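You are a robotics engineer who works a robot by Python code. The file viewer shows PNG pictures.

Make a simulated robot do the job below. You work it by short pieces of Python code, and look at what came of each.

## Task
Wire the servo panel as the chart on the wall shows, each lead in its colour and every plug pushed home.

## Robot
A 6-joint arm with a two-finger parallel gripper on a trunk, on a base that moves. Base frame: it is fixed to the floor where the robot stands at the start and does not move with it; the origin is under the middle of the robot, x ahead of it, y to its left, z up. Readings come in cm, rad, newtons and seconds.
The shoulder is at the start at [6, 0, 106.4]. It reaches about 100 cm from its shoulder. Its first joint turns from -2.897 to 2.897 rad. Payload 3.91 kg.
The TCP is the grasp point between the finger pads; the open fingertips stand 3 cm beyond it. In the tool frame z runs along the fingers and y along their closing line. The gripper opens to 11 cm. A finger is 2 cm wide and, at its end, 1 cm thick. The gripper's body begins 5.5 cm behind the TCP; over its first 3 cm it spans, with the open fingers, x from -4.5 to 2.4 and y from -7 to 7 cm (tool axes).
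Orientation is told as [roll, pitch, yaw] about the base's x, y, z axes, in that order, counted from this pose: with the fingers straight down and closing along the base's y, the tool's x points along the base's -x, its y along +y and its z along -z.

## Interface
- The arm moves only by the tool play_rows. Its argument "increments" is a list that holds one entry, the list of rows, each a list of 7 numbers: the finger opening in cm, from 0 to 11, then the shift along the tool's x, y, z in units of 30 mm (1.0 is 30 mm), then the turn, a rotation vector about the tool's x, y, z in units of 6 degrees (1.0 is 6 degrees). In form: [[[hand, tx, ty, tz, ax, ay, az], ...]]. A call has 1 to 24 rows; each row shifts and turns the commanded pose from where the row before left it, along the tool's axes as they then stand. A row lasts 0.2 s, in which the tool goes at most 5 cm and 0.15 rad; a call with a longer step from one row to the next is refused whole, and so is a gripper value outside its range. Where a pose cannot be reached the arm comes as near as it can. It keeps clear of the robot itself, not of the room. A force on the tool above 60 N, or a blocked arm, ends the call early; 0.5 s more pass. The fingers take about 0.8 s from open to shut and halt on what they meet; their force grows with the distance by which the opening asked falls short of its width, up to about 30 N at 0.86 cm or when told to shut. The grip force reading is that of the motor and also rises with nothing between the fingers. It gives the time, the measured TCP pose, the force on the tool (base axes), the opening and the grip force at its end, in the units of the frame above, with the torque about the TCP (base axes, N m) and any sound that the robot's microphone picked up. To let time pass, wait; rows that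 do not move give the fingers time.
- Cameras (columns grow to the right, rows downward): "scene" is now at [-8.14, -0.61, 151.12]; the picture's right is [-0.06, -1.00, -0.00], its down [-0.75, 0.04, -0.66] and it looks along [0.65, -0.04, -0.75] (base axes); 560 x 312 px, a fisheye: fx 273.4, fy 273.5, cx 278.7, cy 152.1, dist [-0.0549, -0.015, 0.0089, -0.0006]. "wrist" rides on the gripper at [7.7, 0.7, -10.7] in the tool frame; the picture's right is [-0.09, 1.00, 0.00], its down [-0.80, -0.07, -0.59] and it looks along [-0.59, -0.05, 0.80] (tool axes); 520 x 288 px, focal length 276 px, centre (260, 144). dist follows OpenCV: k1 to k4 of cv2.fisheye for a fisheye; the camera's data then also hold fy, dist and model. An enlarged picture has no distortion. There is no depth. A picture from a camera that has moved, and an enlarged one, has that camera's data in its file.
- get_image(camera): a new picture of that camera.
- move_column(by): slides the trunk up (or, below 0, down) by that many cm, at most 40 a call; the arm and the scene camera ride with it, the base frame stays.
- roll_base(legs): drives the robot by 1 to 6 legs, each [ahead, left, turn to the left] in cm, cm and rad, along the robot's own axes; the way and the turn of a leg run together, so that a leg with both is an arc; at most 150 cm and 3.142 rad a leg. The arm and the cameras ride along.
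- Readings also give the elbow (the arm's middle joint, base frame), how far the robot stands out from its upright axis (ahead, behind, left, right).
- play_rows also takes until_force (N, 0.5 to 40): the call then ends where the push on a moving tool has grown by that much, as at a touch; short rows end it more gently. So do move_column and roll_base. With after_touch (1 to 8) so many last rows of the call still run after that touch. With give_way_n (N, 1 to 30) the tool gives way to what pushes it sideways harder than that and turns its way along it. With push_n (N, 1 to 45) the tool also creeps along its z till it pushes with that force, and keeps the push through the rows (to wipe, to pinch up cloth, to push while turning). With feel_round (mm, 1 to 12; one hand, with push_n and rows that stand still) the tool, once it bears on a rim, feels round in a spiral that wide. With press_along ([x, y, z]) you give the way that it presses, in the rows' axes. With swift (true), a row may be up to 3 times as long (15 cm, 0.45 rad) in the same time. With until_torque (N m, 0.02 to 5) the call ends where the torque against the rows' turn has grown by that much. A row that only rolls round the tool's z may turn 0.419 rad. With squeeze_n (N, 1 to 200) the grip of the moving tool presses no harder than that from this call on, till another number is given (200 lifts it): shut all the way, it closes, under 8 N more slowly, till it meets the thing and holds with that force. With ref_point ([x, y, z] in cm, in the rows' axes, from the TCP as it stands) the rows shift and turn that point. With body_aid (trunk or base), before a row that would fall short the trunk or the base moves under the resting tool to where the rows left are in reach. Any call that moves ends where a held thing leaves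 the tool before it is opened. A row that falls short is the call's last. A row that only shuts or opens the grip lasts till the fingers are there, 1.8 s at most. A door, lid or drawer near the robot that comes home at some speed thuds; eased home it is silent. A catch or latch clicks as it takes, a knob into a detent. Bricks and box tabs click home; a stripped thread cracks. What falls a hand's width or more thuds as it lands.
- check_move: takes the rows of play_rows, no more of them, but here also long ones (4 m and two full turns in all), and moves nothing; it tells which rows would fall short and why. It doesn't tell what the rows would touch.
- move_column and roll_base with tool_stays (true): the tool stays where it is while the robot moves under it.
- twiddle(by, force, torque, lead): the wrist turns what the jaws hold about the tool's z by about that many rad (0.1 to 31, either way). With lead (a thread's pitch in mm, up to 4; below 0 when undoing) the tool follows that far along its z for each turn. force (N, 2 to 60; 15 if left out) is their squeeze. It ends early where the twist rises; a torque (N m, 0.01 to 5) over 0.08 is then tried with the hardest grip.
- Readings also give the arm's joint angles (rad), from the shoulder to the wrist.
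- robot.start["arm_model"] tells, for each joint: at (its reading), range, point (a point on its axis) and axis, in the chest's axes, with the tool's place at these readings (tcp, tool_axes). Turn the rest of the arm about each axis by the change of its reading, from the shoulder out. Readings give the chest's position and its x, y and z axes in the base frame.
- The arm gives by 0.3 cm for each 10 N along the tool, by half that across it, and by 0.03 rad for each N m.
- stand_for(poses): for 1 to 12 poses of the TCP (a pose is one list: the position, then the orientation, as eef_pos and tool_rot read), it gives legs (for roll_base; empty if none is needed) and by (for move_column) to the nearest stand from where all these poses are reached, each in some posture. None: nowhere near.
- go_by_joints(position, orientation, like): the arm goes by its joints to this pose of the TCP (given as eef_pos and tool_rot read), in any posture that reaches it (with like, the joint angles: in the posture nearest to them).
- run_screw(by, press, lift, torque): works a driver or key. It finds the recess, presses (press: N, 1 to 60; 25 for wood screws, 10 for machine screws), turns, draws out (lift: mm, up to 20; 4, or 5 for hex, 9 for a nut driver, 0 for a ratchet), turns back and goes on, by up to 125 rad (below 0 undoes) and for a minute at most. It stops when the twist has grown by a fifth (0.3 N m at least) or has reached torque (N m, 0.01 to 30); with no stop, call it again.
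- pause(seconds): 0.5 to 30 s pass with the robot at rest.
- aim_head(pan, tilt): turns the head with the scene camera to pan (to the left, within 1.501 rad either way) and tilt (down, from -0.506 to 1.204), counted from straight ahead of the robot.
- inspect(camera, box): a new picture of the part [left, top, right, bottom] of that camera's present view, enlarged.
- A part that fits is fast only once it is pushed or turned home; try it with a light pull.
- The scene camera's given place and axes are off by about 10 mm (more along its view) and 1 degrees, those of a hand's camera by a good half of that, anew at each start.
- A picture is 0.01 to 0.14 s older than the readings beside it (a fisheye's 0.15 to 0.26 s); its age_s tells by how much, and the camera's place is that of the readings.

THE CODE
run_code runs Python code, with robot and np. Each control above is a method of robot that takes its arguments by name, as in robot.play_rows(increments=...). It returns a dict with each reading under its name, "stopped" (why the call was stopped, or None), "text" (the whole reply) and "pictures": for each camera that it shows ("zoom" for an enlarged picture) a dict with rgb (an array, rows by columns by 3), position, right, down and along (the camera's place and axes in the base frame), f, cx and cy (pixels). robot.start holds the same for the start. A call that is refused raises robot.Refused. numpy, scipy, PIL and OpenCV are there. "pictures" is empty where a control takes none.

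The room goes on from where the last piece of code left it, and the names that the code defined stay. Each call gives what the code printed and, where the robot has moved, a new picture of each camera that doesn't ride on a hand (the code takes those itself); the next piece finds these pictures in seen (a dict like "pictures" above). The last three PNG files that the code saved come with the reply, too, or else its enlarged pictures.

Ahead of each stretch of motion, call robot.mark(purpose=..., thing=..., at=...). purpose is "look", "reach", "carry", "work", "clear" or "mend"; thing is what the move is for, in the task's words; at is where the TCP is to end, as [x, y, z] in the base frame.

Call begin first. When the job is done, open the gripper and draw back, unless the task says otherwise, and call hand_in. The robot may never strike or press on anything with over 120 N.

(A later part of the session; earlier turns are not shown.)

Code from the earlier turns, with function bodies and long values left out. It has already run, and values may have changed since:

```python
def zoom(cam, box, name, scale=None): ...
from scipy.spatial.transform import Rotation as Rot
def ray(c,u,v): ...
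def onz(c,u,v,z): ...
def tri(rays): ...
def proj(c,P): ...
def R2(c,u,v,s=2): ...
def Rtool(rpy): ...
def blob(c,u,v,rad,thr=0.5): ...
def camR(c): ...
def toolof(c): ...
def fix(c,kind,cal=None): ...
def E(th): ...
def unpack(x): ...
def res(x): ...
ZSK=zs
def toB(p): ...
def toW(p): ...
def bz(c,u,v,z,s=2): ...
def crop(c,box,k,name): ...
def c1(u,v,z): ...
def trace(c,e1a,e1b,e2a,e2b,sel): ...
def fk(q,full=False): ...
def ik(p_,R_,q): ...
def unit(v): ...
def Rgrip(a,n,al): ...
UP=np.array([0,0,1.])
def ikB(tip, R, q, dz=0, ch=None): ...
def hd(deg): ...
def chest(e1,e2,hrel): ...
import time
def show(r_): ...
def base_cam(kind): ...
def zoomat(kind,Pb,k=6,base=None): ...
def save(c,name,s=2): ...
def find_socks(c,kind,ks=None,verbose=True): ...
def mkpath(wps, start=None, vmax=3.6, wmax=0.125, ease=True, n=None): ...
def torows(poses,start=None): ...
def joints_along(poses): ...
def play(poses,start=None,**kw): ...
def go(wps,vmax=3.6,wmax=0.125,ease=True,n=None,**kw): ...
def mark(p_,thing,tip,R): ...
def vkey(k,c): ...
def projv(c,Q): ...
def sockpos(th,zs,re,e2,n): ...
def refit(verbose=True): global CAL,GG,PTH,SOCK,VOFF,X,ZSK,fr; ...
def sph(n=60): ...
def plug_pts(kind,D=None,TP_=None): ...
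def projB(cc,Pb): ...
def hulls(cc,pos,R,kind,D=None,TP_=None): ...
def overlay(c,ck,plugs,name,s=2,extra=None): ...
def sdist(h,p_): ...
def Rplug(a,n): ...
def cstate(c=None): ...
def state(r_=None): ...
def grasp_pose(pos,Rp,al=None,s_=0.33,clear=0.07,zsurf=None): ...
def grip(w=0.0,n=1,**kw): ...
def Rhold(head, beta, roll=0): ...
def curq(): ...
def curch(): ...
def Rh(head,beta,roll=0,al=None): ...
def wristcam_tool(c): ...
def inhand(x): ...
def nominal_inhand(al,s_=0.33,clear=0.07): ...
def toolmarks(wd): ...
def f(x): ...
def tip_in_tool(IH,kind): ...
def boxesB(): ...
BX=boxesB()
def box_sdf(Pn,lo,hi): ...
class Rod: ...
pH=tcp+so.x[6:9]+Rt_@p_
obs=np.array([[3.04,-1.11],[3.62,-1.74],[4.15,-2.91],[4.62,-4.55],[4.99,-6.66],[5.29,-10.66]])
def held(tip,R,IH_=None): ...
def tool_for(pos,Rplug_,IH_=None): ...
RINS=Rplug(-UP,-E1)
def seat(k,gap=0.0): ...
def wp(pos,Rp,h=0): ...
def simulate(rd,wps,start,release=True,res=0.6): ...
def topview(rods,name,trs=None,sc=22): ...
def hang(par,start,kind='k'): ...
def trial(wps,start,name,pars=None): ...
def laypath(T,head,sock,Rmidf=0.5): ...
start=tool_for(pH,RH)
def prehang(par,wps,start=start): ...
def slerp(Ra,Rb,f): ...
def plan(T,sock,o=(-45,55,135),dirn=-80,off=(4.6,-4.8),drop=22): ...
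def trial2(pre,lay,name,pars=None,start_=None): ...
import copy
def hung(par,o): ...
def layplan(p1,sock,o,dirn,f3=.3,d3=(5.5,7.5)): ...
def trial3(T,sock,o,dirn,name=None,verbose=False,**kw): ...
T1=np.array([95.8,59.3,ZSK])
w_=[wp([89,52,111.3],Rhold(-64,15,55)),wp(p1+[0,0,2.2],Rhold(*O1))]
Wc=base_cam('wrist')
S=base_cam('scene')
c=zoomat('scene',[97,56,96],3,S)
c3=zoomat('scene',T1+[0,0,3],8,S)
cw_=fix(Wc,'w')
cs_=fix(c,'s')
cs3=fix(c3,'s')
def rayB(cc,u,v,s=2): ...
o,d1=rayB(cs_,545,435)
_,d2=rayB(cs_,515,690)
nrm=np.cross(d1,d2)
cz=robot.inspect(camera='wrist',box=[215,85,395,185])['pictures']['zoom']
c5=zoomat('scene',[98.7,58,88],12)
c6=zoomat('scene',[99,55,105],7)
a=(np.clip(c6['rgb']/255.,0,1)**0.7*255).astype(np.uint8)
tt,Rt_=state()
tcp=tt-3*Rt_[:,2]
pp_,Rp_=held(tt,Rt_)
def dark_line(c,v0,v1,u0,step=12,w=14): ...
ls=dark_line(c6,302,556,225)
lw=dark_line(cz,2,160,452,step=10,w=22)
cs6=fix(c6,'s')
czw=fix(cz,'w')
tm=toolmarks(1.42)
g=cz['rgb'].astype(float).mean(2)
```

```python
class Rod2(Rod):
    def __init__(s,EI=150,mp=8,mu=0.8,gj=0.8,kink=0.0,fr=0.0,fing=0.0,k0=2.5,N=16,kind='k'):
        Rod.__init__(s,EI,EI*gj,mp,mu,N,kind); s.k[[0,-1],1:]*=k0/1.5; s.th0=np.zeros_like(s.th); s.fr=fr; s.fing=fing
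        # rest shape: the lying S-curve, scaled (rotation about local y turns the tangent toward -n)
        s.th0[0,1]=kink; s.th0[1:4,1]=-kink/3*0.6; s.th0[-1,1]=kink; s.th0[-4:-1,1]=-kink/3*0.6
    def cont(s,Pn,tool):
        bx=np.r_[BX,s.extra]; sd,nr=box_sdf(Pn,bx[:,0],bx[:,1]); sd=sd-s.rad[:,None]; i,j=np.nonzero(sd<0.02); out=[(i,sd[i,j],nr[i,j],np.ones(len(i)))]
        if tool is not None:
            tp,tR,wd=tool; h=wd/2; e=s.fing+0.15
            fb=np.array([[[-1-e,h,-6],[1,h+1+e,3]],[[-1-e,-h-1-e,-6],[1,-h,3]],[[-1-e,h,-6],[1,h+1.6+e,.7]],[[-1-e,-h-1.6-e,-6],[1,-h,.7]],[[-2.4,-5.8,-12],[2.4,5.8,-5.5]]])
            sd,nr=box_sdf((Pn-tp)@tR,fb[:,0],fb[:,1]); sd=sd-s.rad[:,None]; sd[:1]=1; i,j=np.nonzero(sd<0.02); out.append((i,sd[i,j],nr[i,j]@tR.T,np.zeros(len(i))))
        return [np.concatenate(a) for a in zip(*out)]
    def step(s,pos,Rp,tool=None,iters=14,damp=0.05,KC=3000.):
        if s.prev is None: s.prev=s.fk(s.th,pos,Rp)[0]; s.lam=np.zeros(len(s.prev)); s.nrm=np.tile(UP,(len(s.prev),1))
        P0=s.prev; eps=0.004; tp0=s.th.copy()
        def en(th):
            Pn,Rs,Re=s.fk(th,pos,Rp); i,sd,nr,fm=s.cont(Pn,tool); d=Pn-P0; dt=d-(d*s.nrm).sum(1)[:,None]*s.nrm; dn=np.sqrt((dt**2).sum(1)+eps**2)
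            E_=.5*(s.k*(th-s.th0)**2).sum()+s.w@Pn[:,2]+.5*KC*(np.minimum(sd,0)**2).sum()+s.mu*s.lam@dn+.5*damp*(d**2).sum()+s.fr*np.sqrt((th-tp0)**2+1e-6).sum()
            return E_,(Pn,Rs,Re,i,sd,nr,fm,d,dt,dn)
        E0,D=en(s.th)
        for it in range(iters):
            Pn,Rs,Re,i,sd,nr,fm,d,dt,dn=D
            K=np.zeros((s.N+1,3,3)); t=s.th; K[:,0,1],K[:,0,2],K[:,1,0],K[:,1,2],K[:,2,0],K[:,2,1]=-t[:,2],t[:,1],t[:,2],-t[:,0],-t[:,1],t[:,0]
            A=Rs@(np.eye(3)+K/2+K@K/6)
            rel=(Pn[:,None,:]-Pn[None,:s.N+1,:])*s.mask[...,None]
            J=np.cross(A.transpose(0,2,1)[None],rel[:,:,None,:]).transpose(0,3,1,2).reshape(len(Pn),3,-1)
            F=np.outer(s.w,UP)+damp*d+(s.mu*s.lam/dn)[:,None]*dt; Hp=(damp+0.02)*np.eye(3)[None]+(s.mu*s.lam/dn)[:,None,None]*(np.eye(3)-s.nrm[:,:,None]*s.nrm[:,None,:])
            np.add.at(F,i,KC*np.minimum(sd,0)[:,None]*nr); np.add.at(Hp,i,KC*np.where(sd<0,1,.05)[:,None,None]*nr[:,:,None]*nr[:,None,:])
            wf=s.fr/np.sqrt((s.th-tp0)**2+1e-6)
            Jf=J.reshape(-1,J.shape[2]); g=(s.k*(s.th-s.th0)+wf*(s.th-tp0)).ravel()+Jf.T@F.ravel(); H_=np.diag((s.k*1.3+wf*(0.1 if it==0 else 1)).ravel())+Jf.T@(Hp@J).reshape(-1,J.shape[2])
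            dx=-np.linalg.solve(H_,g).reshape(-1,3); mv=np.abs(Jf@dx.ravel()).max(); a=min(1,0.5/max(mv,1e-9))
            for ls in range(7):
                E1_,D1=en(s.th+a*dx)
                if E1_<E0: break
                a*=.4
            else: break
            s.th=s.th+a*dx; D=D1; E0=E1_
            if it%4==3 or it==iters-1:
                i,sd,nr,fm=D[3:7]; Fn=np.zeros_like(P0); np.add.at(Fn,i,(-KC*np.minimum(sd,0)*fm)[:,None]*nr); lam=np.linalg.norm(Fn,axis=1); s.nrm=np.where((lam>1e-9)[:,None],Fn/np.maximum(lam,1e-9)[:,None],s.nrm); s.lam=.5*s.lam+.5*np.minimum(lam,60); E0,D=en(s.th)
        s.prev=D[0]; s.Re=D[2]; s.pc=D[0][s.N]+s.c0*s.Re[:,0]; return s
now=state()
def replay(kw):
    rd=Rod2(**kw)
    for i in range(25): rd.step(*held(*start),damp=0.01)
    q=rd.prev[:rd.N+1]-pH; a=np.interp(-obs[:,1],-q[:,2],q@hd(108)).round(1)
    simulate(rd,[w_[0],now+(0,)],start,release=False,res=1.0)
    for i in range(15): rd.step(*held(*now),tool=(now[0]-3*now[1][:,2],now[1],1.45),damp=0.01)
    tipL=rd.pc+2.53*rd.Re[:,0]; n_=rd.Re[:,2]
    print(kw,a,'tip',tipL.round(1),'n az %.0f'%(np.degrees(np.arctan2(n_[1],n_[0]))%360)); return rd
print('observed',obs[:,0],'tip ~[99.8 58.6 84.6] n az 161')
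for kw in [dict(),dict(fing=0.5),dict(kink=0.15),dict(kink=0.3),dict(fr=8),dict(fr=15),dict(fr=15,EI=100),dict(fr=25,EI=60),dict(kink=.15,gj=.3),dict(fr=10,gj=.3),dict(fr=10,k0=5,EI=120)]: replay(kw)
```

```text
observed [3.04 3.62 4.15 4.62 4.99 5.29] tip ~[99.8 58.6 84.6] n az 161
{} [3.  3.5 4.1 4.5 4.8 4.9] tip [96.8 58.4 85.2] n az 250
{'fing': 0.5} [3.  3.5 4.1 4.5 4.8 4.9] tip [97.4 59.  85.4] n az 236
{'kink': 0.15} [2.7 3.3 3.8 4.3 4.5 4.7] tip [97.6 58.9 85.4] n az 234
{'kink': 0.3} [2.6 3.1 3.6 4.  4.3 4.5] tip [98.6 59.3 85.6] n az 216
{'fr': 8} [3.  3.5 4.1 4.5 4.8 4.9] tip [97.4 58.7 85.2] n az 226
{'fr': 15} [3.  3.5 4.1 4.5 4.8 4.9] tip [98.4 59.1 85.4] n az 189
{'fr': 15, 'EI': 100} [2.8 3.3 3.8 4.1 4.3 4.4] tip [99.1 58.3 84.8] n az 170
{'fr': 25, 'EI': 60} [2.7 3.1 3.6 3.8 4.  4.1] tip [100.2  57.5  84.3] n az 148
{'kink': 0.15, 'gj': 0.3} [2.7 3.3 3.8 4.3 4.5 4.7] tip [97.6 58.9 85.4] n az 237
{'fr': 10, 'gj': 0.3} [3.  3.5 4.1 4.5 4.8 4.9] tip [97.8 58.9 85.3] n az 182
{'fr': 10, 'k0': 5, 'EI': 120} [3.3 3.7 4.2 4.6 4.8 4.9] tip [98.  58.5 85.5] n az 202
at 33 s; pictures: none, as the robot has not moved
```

```python
ENS=[dict(fr=15,EI=100),dict(fr=20,EI=120,mp=12,k0=4,mu=1.0),dict(fr=12,gj=.4,EI=120,mu=0.6),dict(fr=22,EI=110,mp=5,k0=4)]
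RD0=[replay(k) for k in ENS]
def toolpose(w): return (w[0]-3*w[1][:,2],w[1],1.45)
def cand(rd0,T,o,dirn,sock='s4in',f3=.3,d3=(7,6),st0=None,log=False):
    st0=st0 or now; rd=copy.deepcopy(rd0); Rp=Rhold(*o)
    p0=held(*st0)[0]; w1=wp(p0+[0,0,1.0],Rp)
    simulate(rd,[w1],st0,release=False,res=1.0)
    off=rd.pc+2.53*rd.Re[:,0]-held(*w1[:2])[0]; n_=rd.Re[:,2]; naz=np.degrees(np.arctan2(n_[1],n_[0]))%360
    p1=np.array([T[0],T[1],ZSK])-off; rd.prev=None
    simulate(rd,layplan(p1,sock,o,dirn,f3,d3),wp(p1+[0,0,.5],Rp)[:2])
    return rd,'off %s naz %.0f -> %s'%(off.round(1),naz,rd.info())
def ens(T,o,dirn,name=None,**kw):
    print(T,o,dirn,kw); rods=[]
    for rd0 in RD0:
        rd,s_=cand(rd0,T,o,dirn,**kw); rods.append(rd); print('    ',s_)
    if name: topview(rods,name)
t_=time.time()
ens((95.8,59.3),(-55,55,125),-72,'a.png')
ens((95.8,59.3),(-10,55,125),-90,'b.png')
ens((95.8,59.3),(-35,35,150),-80,'c.png')
ens((95.8,59.3),(15,55,125),-80)
ens((95.8,59.3),(-55,55,80),-72)
print(time.time()-t_)
```

```text
{'fr': 15, 'EI': 100} [2.8 3.3 3.8 4.1 4.3 4.4] tip [99.1 58.3 84.8] n az 170
{'fr': 20, 'EI': 120, 'mp': 12, 'k0': 4, 'mu': 1.0} [3.1 3.6 4.1 4.5 4.7 4.8] tip [99.3 58.6 85.4] n az 161
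{'fr': 12, 'gj': 0.4, 'EI': 120, 'mu': 0.6} [2.9 3.4 3.9 4.3 4.5 4.6] tip [98.3 58.5 85. ] n az 174
{'fr': 22, 'EI': 110, 'mp': 5, 'k0': 4} [3.1 3.6 4.2 4.5 4.8 5. ] tip [99.6 59.  85.7] n az 155
(95.8, 59.3) (-55, 55, 125) -72 {}
     off [ -1.2   4.8 -22.2] naz 172 -> pos [98.5 57.5 83.9] head 147 pitch -6 roll -2
     off [ -1.    5.  -21.6] naz 163 -> pos [98.2 57.4 84. ] head 147 pitch -6 roll 3
     off [ -1.9   5.  -22. ] naz 176 -> pos [98.5 57.5 83.9] head 144 pitch -5 roll 3
     off [ -0.6   5.4 -21.3] naz 156 -> pos [98.2 57.4 84. ] head 150 pitch -8 roll 0
(95.8, 59.3) (-10, 55, 125) -90 {}
     off [ -4.1   2.7 -22.2] naz 218 -> pos [99.1 57.7 83.8] head 149 pitch -6 roll 0
     off [ -4.1   3.  -21.6] naz 209 -> pos [98.4 57.5 83.9] head 150 pitch -6 roll 1
     off [ -4.8   2.4 -22. ] naz 221 -> pos [95.6 56.5 84. ] head 88 pitch -5 roll 180
     off [ -4.    3.6 -21.3] naz 202 -> pos [98.4 57.5 83.9] head 149 pitch -6 roll 0
(95.8, 59.3) (-35, 35, 150) -80 {}
     off [ -2.4   4.1 -23.4] naz 224 -> pos [95.8 56.6 84. ] head 90 pitch -6 roll 180
     off [ -2.5   4.  -22.9] naz 217 -> pos [95.6 56.  84. ] head 91 pitch -7 roll 180
     off [ -3.4   4.3 -23.1] naz 223 -> pos [95.9 56.4 84. ] head 89 pitch -5 roll 180
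     off [ -1.5   4.4 -22.6] naz 204 -> pos [96.6 57.5 85.6] head 115 pitch 46 roll -95
(95.8, 59.3) (15, 55, 125) -80 {}
     off [ -4.8   0.8 -22.2] naz 244 -> pos [95.1 56.  84.1] head 86 pitch -8 roll 175
     off [ -5.    1.  -21.6] naz 234 -> pos [98.7 57.4 83.9] head 147 pitch -6 roll 3
     off [ -5.3   0.2 -22. ] naz 247 -> pos [95.8 56.4 84. ] head 85 pitch -5 roll 180
     off [ -5.1   1.7 -21.3] naz 227 -> pos [99.  57.6 83.9] head 148 pitch -7 roll 1
(95.8, 59.3) (-55, 55, 80) -72 {}
     off [ -3.    3.8 -22.3] naz 197 -> pos [97.8 57.5 83.9] head 142 pitch -3 roll 2
     off [ -2.9   4.  -21.8] naz 187 -> pos [98.  57.5 84. ] head 146 pitch -6 roll 3
     off [ -3.3   4.1 -22.1] naz 194 -> pos [97.8 57.6 83.9] head 145 pitch -4 roll 2
     off [ -3.1   4.1 -21.6] naz 182 -> pos [97.9 57.4 84. ] head 147 pitch -7 roll 2
14.149322748184204
at 33 s; pictures: a.png, b.png, c.png
```

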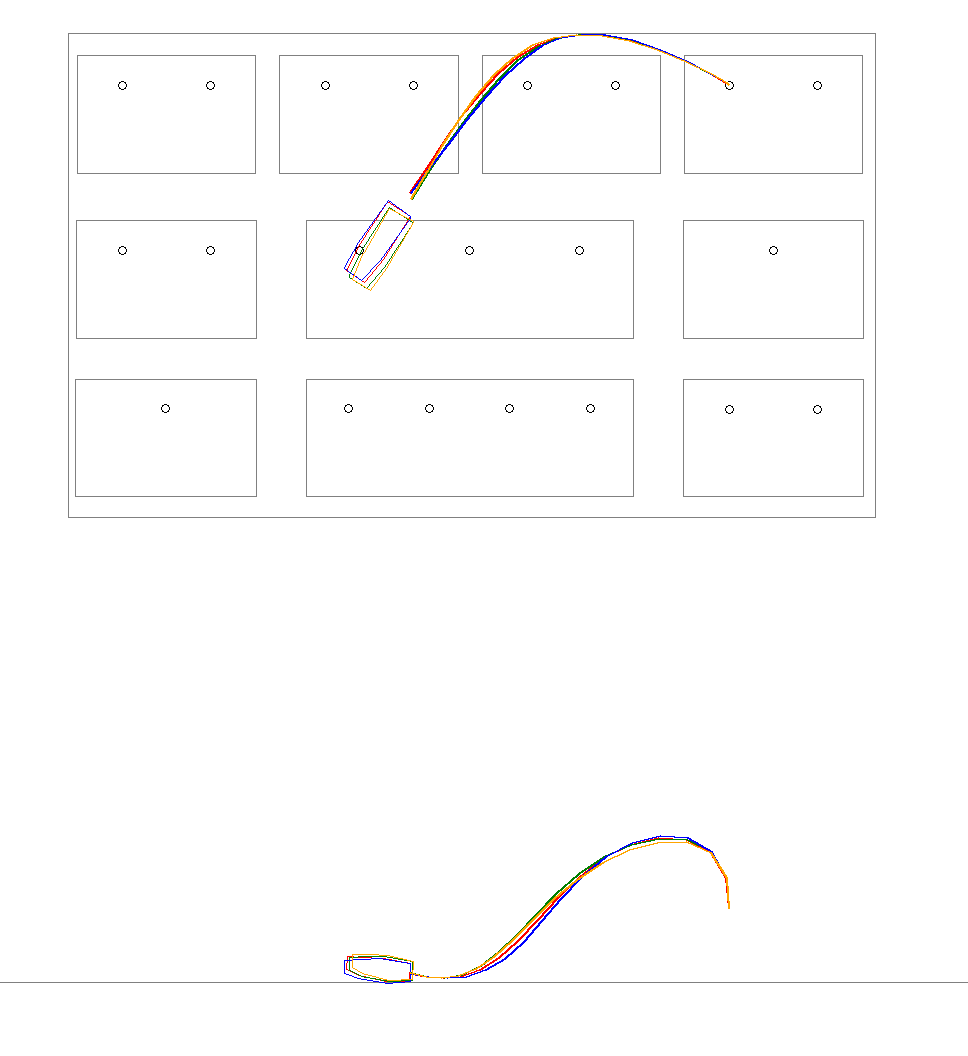

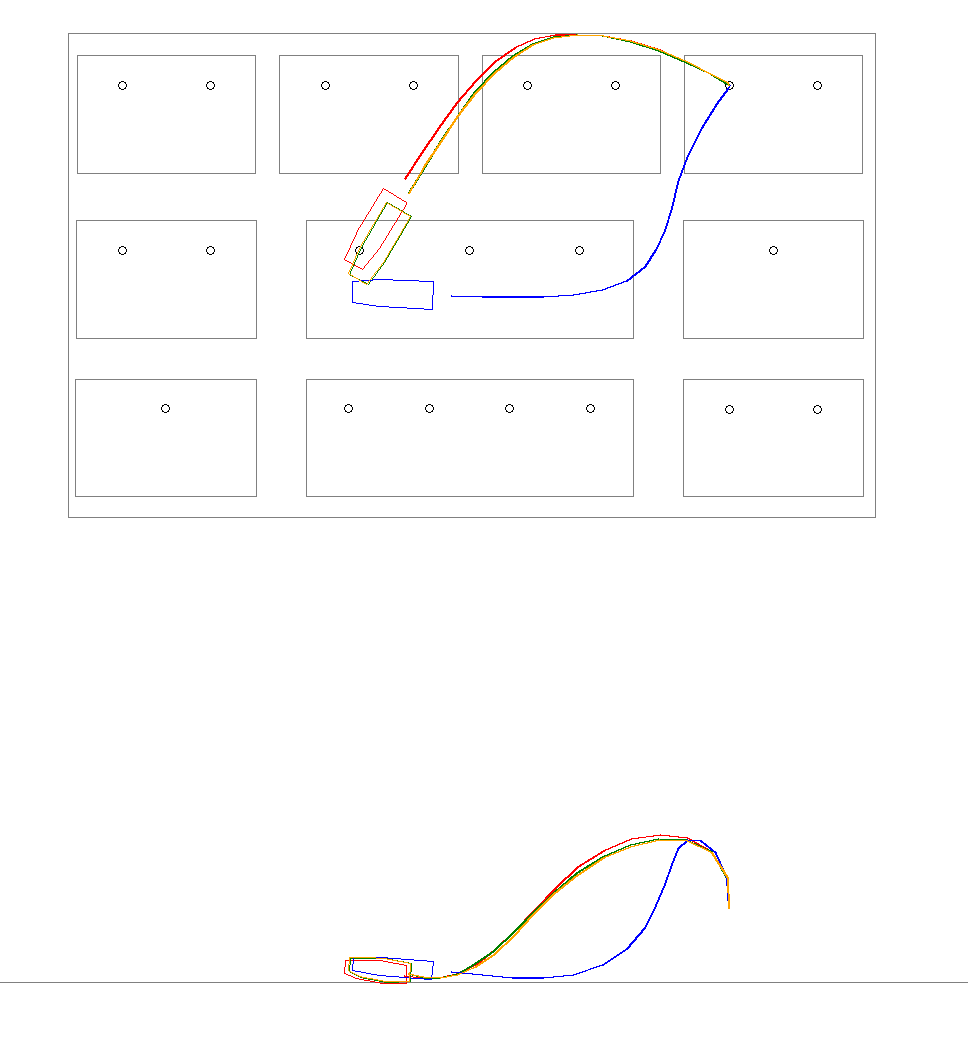

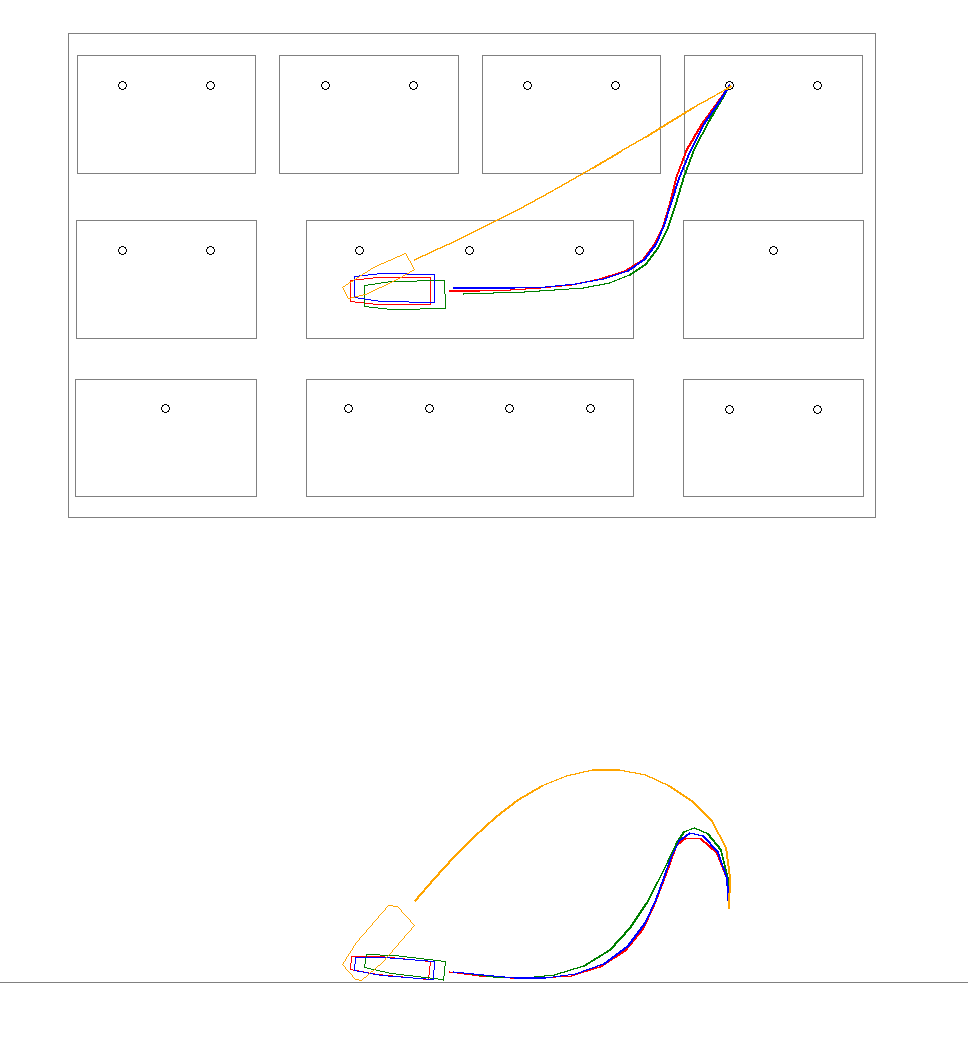

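```python
import os; print(os.cpu_count())
def layplan(p1,sock,o,dirn,f3=.3,d3=(7,6),via=(-6,1,9),f4=.6):
    Rp=Rhold(*o); S_=seat(sock); u=hd(dirn)
    return [wp(p1+1.5*u+[0,0,-1.3],Rp),wp(p1+d3[0]*u+[0,0,-d3[1]],slerp(Rp,RINS,f3)),wp(S_+via,slerp(Rp,RINS,f4)),wp(S_+[0,0,2.5],RINS),wp(S_,RINS)]
PRE={}
def cand(i,T,o,dirn,sock='s4in',**kw):
    Rp=Rhold(*o)
    if (i,o) not in PRE:
        rd=copy.deepcopy(RD0[i]); p0=held(*now)[0]; w1=wp(p0+[0,0,1.5],Rp)
        simulate(rd,[w1],now,release=False,res=1.0)
        PRE[i,o]=(rd,rd.pc+2.53*rd.Re[:,0]-held(*w1[:2])[0])
    rd,off=PRE[i,o]; rd=copy.deepcopy(rd); n_=rd.Re[:,2]; naz=np.degrees(np.arctan2(n_[1],n_[0]))%360
    p1=np.array([T[0],T[1],ZSK])-off; rd.prev=None
    simulate(rd,layplan(p1,sock,o,dirn,**kw),wp(p1+[0,0,.5],Rp)[:2])
    return rd,'off %s naz %.0f -> %s'%(off.round(1),naz,rd.info())
def ens(T,o,dirn,name=None,**kw):
    print(T,o,dirn,kw); rods=[]
    for i in range(len(RD0)):
        rd,s_=cand(i,T,o,dirn,**kw); rods.append(rd); print('    ',s_)
    if name: topview(rods,name)
t_=time.time()
ens((95.8,59.3),(-55,55,125),-105,'a.png',f3=0,via=(-8,1,9),f4=.3)
ens((95.8,59.3),(-35,35,150),-95,'b.png',f3=.1,via=(-6,1,9),f4=.5)
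ens((95.8,59.3),(-25,45,140),-100,'c.png',f3=.1,via=(-6,1,9),f4=.5)
ens((95.8,59.3),(-40,40,135),-105,None,f3=.0,via=(-7,0,9),f4=.4)
ens((95.8,59.3),(-15,45,130),-100,None,f3=.0,via=(-6,0,9),f4=.4)
print(time.time()-t_)
```

```text
2
(95.8, 59.3) (-55, 55, 125) -105 {'f3': 0, 'via': (-8, 1, 9), 'f4': 0.3}
     off [ -1.2   4.8 -22.2] naz 172 -> pos [98.5 57.7 83.9] head 152 pitch -6 roll 4
     off [ -1.    5.  -21.6] naz 163 -> pos [98.5 57.5 83.9] head 151 pitch -6 roll 4
     off [ -1.9   5.  -22. ] naz 176 -> pos [92.8 57.  83.3] head 100 pitch 3 roll -155
     off [ -0.6   5.4 -21.3] naz 156 -> pos [98.5 57.6 83.9] head 158 pitch -6 roll 6
(95.8, 59.3) (-35, 35, 150) -95 {'f3': 0.1, 'via': (-6, 1, 9), 'f4': 0.5}
     off [ -2.4   4.1 -23.4] naz 224 -> pos [93.9 56.7 84.2] head 76 pitch -14 roll -170
     off [ -2.5   4.  -22.9] naz 217 -> pos [94.9 56.5 84. ] head 84 pitch -9 roll -180
     off [ -3.4   4.3 -23.1] naz 223 -> pos [93.7 56.8 83.8] head 88 pitch -5 roll 168
     off [ -1.5   4.4 -22.6] naz 204 -> pos [95.5 56.5 84.2] head 81 pitch -12 roll -169
(95.8, 59.3) (-25, 45, 140) -100 {'f3': 0.1, 'via': (-6, 1, 9), 'f4': 0.5}
     off [ -2.9   3.5 -22.8] naz 221 -> pos [94.6 56.5 84.2] head 82 pitch -10 roll -166
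     off [ -3.1   3.9 -22.2] naz 213 -> pos [95.  56.5 84. ] head 89 pitch -8 roll -179
     off [ -3.8   3.5 -22.7] naz 222 -> pos [94.1 56.5 84. ] head 88 pitch -6 roll 179
     off [ -2.2   5.  -21.7] naz 194 -> pos [95.6 56.6 84.2] head 85 pitch -11 roll -171
(95.8, 59.3) (-40, 40, 135) -105 {'f3': 0.0, 'via': (-7, 0, 9), 'f4': 0.4}
     off [ -2.2   4.  -23.2] naz 209 -> pos [94.4 56.8 84.3] head 77 pitch -10 roll -160
     off [ -2.3   4.2 -22.6] naz 203 -> pos [94.8 56.7 84. ] head 89 pitch -8 roll -180
     off [ -3.    4.2 -23. ] naz 208 -> pos [93.5 56.8 83.9] head 92 pitch -5 roll 177
     off [ -1.4   4.8 -22.2] naz 192 -> pos [95.5 56.8 84.2] head 86 pitch -11 roll -171
(95.8, 59.3) (-15, 45, 130) -100 {'f3': 0.0, 'via': (-6, 0, 9), 'f4': 0.4}
     off [ -3.7   2.8 -22.8] naz 225 -> pos [94.6 56.5 84.2] head 81 pitch -10 roll -163
     off [ -3.9   3.1 -22.3] naz 218 -> pos [94.6 56.5 84.2] head 84 pitch -10 roll -169
     off [ -4.5   2.6 -22.7] naz 225 -> pos [94.3 56.6 84.1] head 86 pitch -8 roll -169
     off [ -3.2   4.  -21.9] naz 205 -> pos [94.8 56.7 84.2] head 87 pitch -11 roll -165
19.779942274093628
at 33 s; pictures: a.png, b.png, c.png
```

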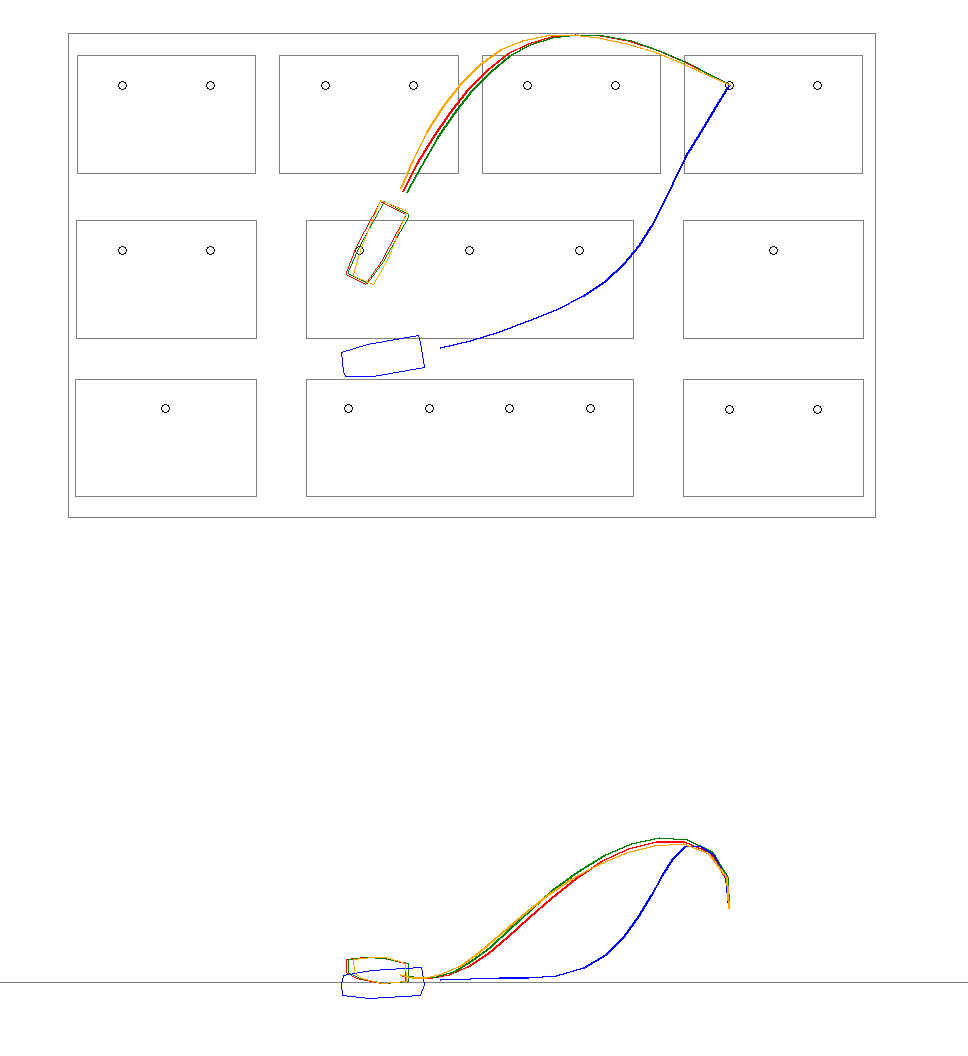

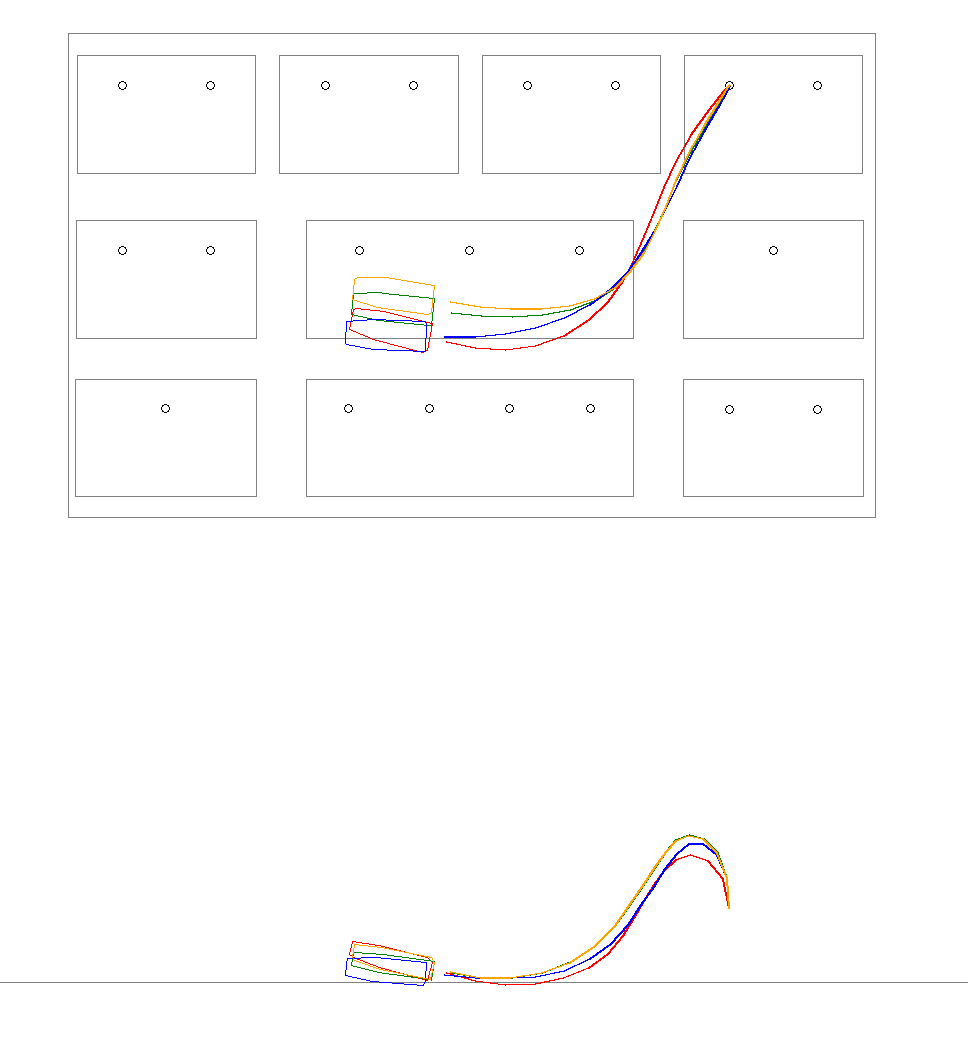

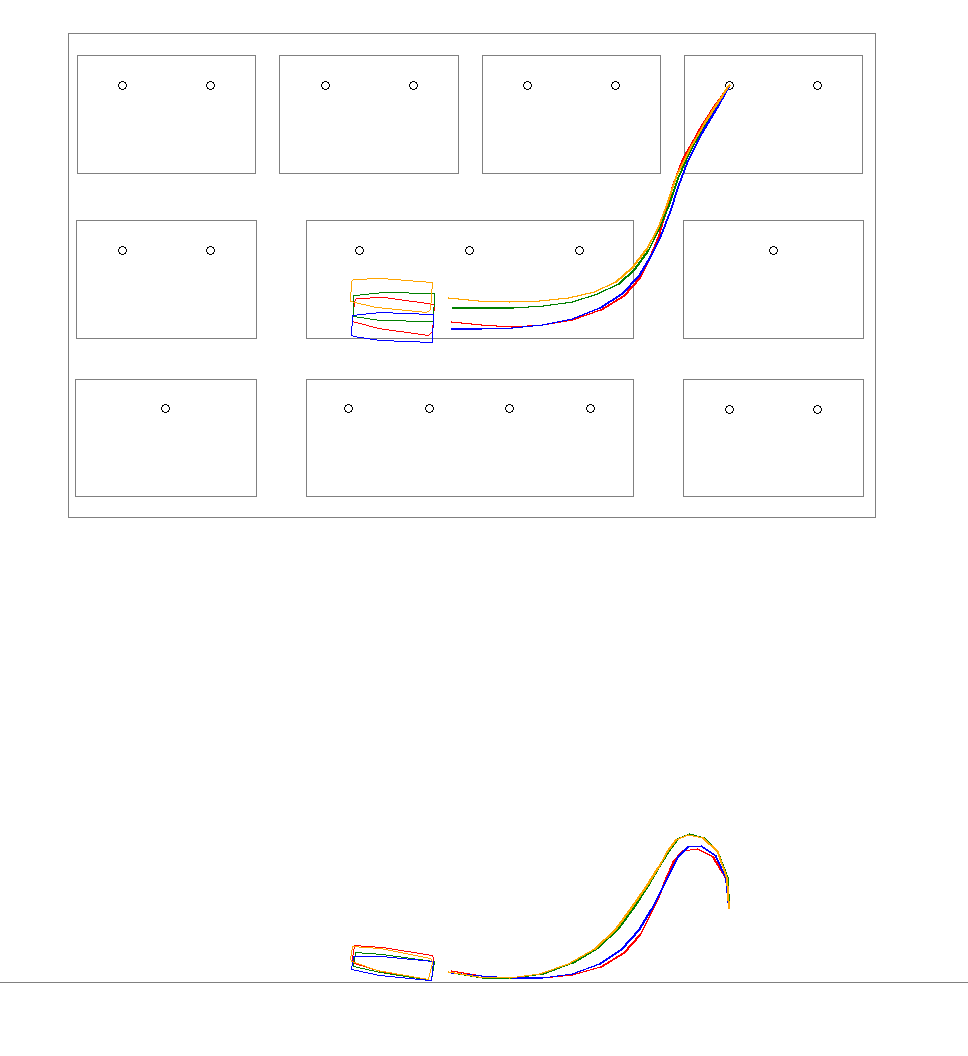

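```python
O2=(-37,38,142)
kw=dict(f3=.1,via=(-5,0.5,9),f4=.5)
ens((96.6,59.4),O2,-92,'a.png',**kw)
off=np.mean([PRE[i,O2][1] for i in range(4)],0); T1=np.array([96.6,59.4,ZSK]); p1=T1-off; print(off,p1)
ps=mkpath([wp(p1+[0,0,1.4],Rhold(*O2))],vmax=1.0,wmax=0.09); joints_along(ps); print(ps[-1][1][:,2])
ps2=mkpath(layplan(p1,'s4in',O2,-92,**kw)[:-1],ps[-1][:2],vmax=1.5,wmax=0.1); joints_along(ps+ps2)
q=curq()
for t,R,h in ps+ps2:
    q,ok=ikB(t,R,q,0,curch()); print(t.round(1),q.round(2))
```

```text
(96.6, 59.4) (-37, 38, 142) -92 {'f3': 0.1, 'via': (-5, 0.5, 9), 'f4': 0.5}
     off [ -2.4   3.9 -23.3] naz 218 -> pos [95.3 56.8 84.2] head 77 pitch -9 roll -169
     off [ -2.4   4.1 -22.7] naz 211 -> pos [95.9 56.7 84. ] head 83 pitch -8 roll 180
     off [ -3.2   4.  -23.1] naz 218 -> pos [95.1 56.8 84. ] head 81 pitch -6 roll -179
     off [ -1.5   4.6 -22.4] naz 199 -> pos [96.5 56.8 84.2] head 79 pitch -11 roll -172
[ -2.364   4.176 -22.875] [ 98.964  55.224 106.233]
rows 6 ik ok True limit hit False min [ 1.19  0.47  1.43 -2.36  0.59  1.15] max [ 1.29  0.49  1.59 -1.44  0.68  1.98] max step [0.02 0.01 0.05 0.23 0.04 0.2 ]
[ 0.983 -0.182  0.009]
rows 26 ik ok True limit hit False min [ 1.19  0.47  1.26 -2.73  0.07  0.25] max [ 1.63  0.7   1.7  -0.19  0.71  2.47] max step [0.11 0.03 0.14 1.   0.13 0.9 ]
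[100.   53.5 106.7] [ 1.2   0.48  1.45 -1.54  0.6   1.24]
[ 99.8  53.8 106.9] [ 1.22  0.47  1.49 -1.73  0.59  1.42]
[ 99.5  54.2 107. ] [ 1.25  0.47  1.54 -1.96  0.59  1.62]
[ 99.3  54.6 107.1] [ 1.27  0.48  1.57 -2.16  0.62  1.8 ]
[ 99.1  54.9 107.2] [ 1.28  0.48  1.58 -2.29  0.66  1.92]
[ 99.   55.  107.3] [ 1.29  0.49  1.59 -2.36  0.68  1.98]
[ 99.   54.8 106.7] [ 1.3   0.49  1.6  -2.38  0.69  2.  ]
[ 99.   54.2 105.6] [ 1.31  0.5   1.62 -2.42  0.7   2.04]
[ 98.9  53.4 104.4] [ 1.33  0.51  1.64 -2.47  0.71  2.09]
[ 98.9  52.4 103.4] [ 1.36  0.51  1.65 -2.51  0.7   2.13]
[ 98.8  51.2 102.4] [ 1.38  0.51  1.67 -2.55  0.69  2.18]
[ 98.8  50.1 101.6] [ 1.41  0.51  1.68 -2.58  0.67  2.21]
[ 98.7  48.9 100.6] [ 1.44  0.51  1.69 -2.61  0.65  2.25]
[98.7 47.8 99.6] [ 1.47  0.51  1.7  -2.64  0.62  2.29]
[98.8 46.7 98.6] [ 1.5   0.51  1.7  -2.67  0.58  2.33]
[98.9 45.5 97.6] [ 1.53  0.51  1.7  -2.69  0.53  2.37]
[99.1 44.4 96.6] [ 1.55  0.51  1.69 -2.71  0.46  2.4 ]
[99.4 43.4 95.5] [ 1.58  0.52  1.67 -2.73  0.38  2.44]
[99.7 42.5 94.3] [ 1.61  0.52  1.64 -2.73  0.28  2.47]
[100.2  42.2  92.8] [ 1.62  0.54  1.62 -2.69  0.18  2.46]
[100.9  42.   91.4] [ 1.63  0.57  1.59 -2.55  0.1   2.37]
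[101.8  41.9  90.2] [ 1.6   0.6   1.58 -2.13  0.07  2.  ]
[102.7  41.9  89.1] [ 1.49  0.63  1.53 -1.14  0.13  1.11]
[103.7  41.8  88. ] [ 1.45  0.66  1.39 -0.48  0.26  0.51]
[104.5  41.8  87.2] [ 1.45  0.69  1.3  -0.26  0.34  0.32]
[104.9  41.8  86.8] [ 1.46  0.7   1.26 -0.19  0.39  0.25]
at 33 s; pictures: a.png
```

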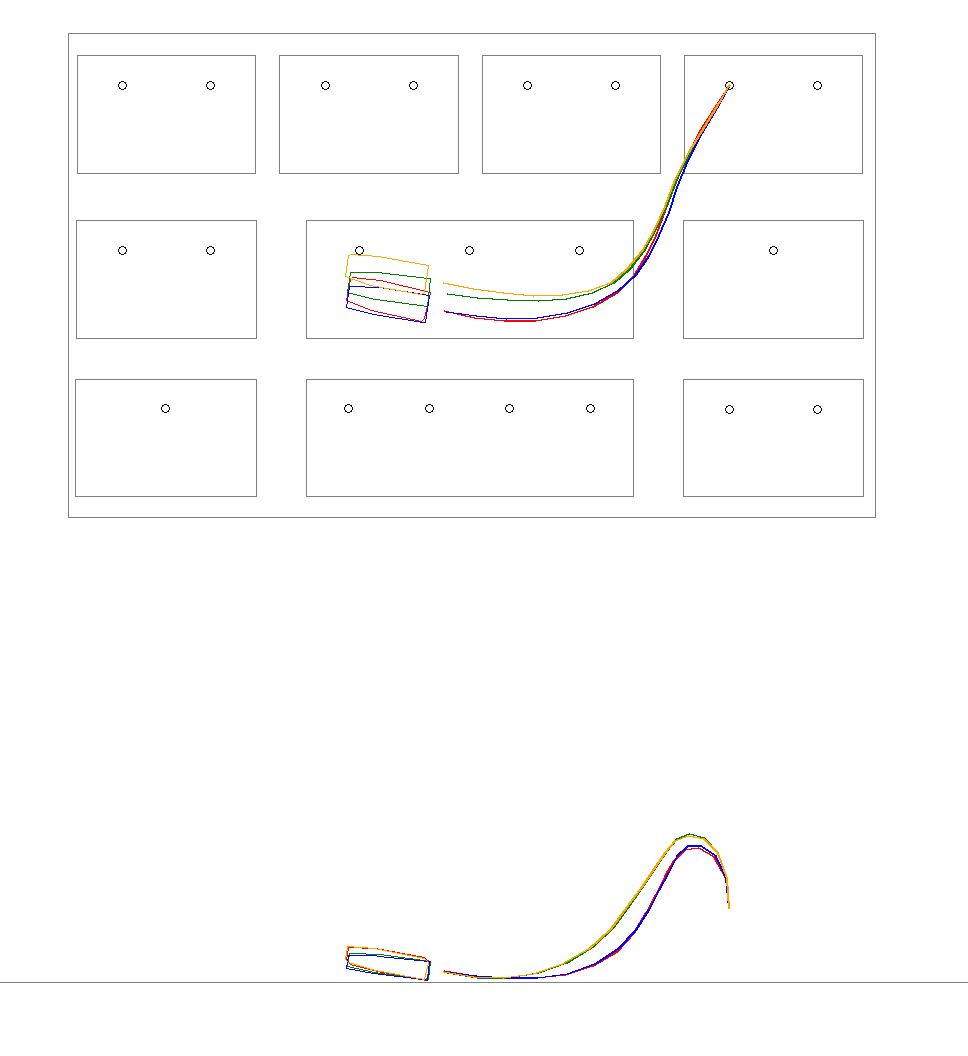

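```python
def RI(yaw=0,pitch=0):
    # upright plug, yawed about the vertical; pitch>0 makes the hand flatter
    return Rot.from_euler('yz',[-pitch,yaw],degrees=True).as_matrix()@RINS
def layplan(p1,sock,o,dirn,R3=None,d3=(7,6),via=(-5,0.5,9),R4=None):
    Rp=Rhold(*o); S_=seat(sock); u=hd(dirn)
    return [wp(p1+1.5*u+[0,0,-1.3],Rp),wp(p1+d3[0]*u+[0,0,-d3[1]],Rhold(*R3)),wp(S_+via,RI(*R4)),wp(S_+[0,0,2.5],RINS),wp(S_,RINS)]
for O2,kw in(((-40,42,140),dict(R3=(-45,62,150),R4=(-14,0))),((-35,45,140),dict(R3=(-40,62,152),R4=(-12,0),via=(-5,0.5,10)))):
    ens((96.6,59.4),O2,-92,'a.png',**kw)
    off=np.mean([PRE[i,O2][1] for i in range(4)],0); p1=T1-off
    ps=mkpath([wp(p1+[0,0,1.4],Rhold(*O2))],vmax=1.0,wmax=0.09)
    ps2=mkpath(layplan(p1,'s4in',O2,-92,**kw)[:-1],ps[-1][:2],vmax=1.5,wmax=0.1); joints_along(ps+ps2)
```

```text
(96.6, 59.4) (-40, 42, 140) -92 {'R3': (-45, 62, 150), 'R4': (-14, 0)}
     off [ -2.1   4.  -23. ] naz 210 -> pos [97.2 57.5 85.6] head 119 pitch 48 roll -92
     off [ -2.1   4.3 -22.5] naz 202 -> pos [97.5 57.4 85.5] head 127 pitch 44 roll -76
     off [ -2.9   4.2 -22.9] naz 210 -> pos [95.8 56.1 84. ] head 85 pitch -7 roll 180
     off [ -1.2   5.1 -22. ] naz 188 -> pos [99.1 57.6 83.9] head 150 pitch -6 roll -4
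rows 25 ik ok True limit hit False min [ 1.19  0.47  1.26 -2.31  0.39  0.25] max [ 1.46  0.7   1.65 -0.19  0.67  1.99] max step [0.03 0.03 0.06 0.24 0.04 0.21]
(96.6, 59.4) (-35, 45, 140) -92 {'R3': (-40, 62, 152), 'R4': (-12, 0), 'via': (-5, 0.5, 10)}
     off [ -2.3   3.9 -22.8] naz 211 -> pos [97.3 57.5 85.5] head 120 pitch 43 roll -90
     off [ -2.5   4.4 -22.2] naz 203 -> pos [99.1 57.6 84. ] head 147 pitch -1 roll -12
     off [ -3.2   4.1 -22.7] naz 212 -> pos [96.  56.1 84. ] head 87 pitch -5 roll 180
     off [ -1.4   5.3 -21.8] naz 184 -> pos [99.3 57.3 83.8] head 142 pitch -6 roll -0
rows 25 ik ok True limit hit False min [ 1.19  0.45  1.26 -2.44  0.39  0.25] max [ 1.46  0.7   1.65 -0.19  0.61  2.09] max step [0.04 0.03 0.08 0.3  0.05 0.26]
at 33 s; pictures: a.png
```

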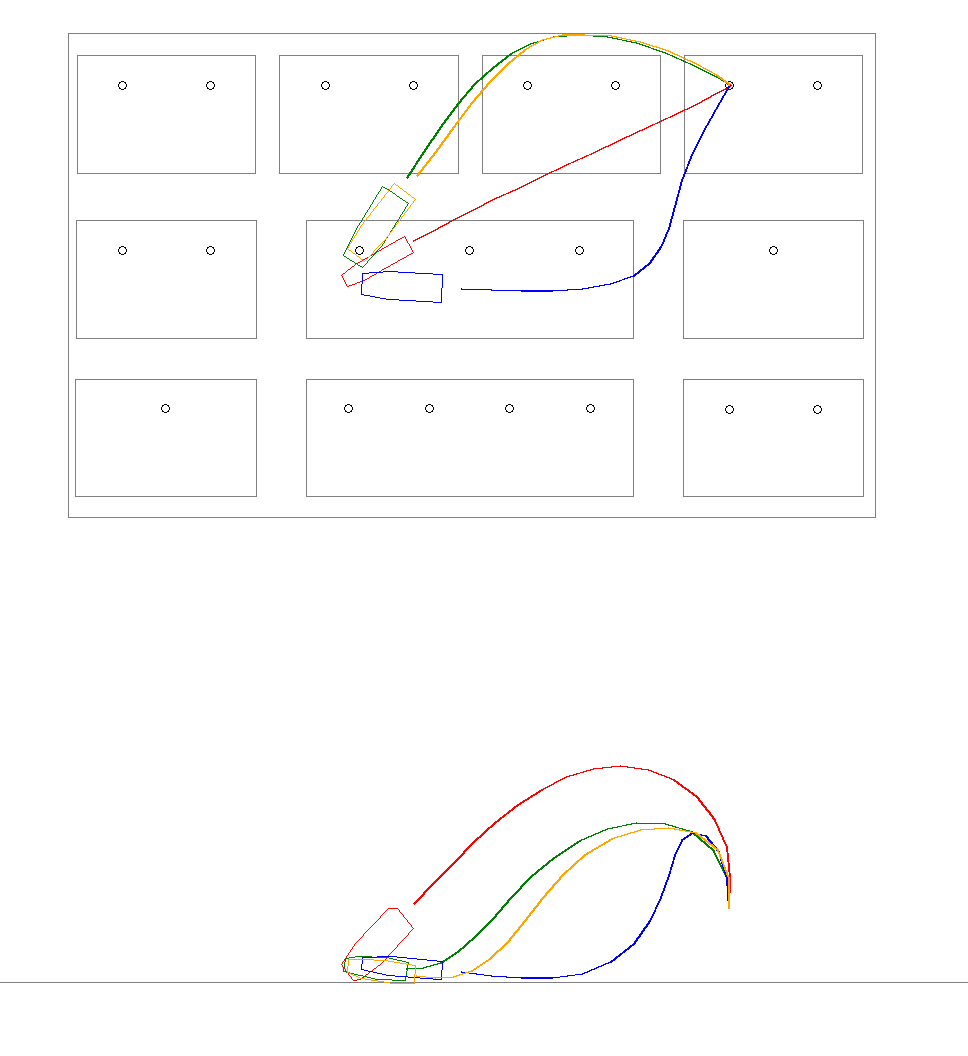

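```python
def layplan(p1,sock,o,dirn,d3=(6,6),via=(-5,2,11),R4=None,via2=(-3,0.5,6.5),R5=(-14,12)):
    Rp=Rhold(*o); S_=seat(sock); u=hd(dirn)
    return [wp(p1+1.5*u+[0,0,-1.3],Rp),wp(p1+d3[0]*u+[0,0,-d3[1]],Rp),wp(S_+via,Rhold(*R4)),wp(S_+via2,RI(*R5)),wp(S_+[0,0,2.5],RINS),wp(S_,RINS)]
for O2,kw in(((-40,38,140),dict(R4=(-42,45,145))),((-42,35,140),dict(R4=(-45,42,143),via=(-5.5,3,10),via2=(-3,0.5,6),R5=(-15,15))),((-42,35,135),dict(R4=(-45,42,135),via=(-5.5,3,10),via2=(-3,0.5,6),R5=(-13,12)))):
    ens((96.6,59.4),O2,-92,'a.png',**kw)
    off=np.mean([PRE[i,O2][1] for i in range(4)],0); p1=T1-off
    ps=mkpath([wp(p1+[0,0,1.4],Rhold(*O2))],vmax=1.0,wmax=0.09)
    ps2=mkpath(layplan(p1,'s4in',O2,-92,**kw)[:-1],ps[-1][:2],vmax=1.5,wmax=0.1); joints_along(ps+ps2)
```

```text
(96.6, 59.4) (-40, 38, 140) -92 {'R4': (-42, 45, 145)}
     off [ -2.2   4.  -23.3] naz 214 -> pos [94.4 57.6 84.2] head 72 pitch -14 roll -176
     off [ -2.2   4.2 -22.7] naz 207 -> pos [95.7 56.5 84. ] head 72 pitch -9 roll -180
     off [ -3.    4.2 -23.1] naz 213 -> pos [94.3 57.7 84. ] head 84 pitch -6 roll 180
     off [ -1.3   4.7 -22.4] naz 196 -> pos [95.5 56.6 84.2] head 77 pitch -12 roll -174
rows 29 ik ok True limit hit False min [ 1.19  0.47  1.26 -2.65  0.24  0.25] max [ 1.5   0.7   1.72 -0.19  0.76  2.33] max step [0.03 0.03 0.11 0.52 0.08 0.56]
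(96.6, 59.4) (-42, 35, 140) -92 {'R4': (-45, 42, 143), 'via': (-5.5, 3, 10), 'via2': (-3, 0.5, 6), 'R5': (-15, 15)}
     off [ -2.2   4.1 -23.5] naz 215 -> pos [92.7 57.7 82. ] head 89 pitch 3 roll 153
     off [ -2.2   4.3 -23. ] naz 208 -> pos [95.8 56.8 84. ] head 72 pitch -9 roll -180
     off [ -2.9   4.2 -23.3] naz 213 -> pos [95.4 57.1 84. ] head 75 pitch -7 roll 180
     off [ -1.2   4.5 -22.6] naz 198 -> pos [95.7 56.6 84.1] head 69 pitch -9 roll -178
rows 29 ik ok True limit hit False min [ 1.19  0.48  1.26 -2.61  0.2   0.25] max [ 1.5   0.7   1.73 -0.19  0.86  2.33] max step [0.03 0.02 0.12 0.67 0.1  0.7 ]
(96.6, 59.4) (-42, 35, 135) -92 {'R4': (-45, 42, 135), 'via': (-5.5, 3, 10), 'via2': (-3, 0.5, 6), 'R5': (-13, 12)}
     off [ -2.3   4.  -23.5] naz 211 -> pos [93.5 58.1 83.5] head 84 pitch -3 roll 148
     off [ -2.3   4.2 -23. ] naz 206 -> pos [95.9 56.9 84. ] head 74 pitch -9 roll -180
     off [ -3.    4.2 -23.3] naz 209 -> pos [95.1 57.3 84. ] head 84 pitch -6 roll 180
     off [ -1.4   4.5 -22.6] naz 197 -> pos [96.2 56.9 84.1] head 73 pitch -9 roll -179
rows 29 ik ok True limit hit False min [ 1.19  0.47  1.26 -2.7   0.22  0.25] max [ 1.51  0.7   1.72 -0.19  0.76  2.3 ] max step [0.03 0.03 0.12 0.62 0.07 0.65]
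at 33 s; pictures: a.png
```

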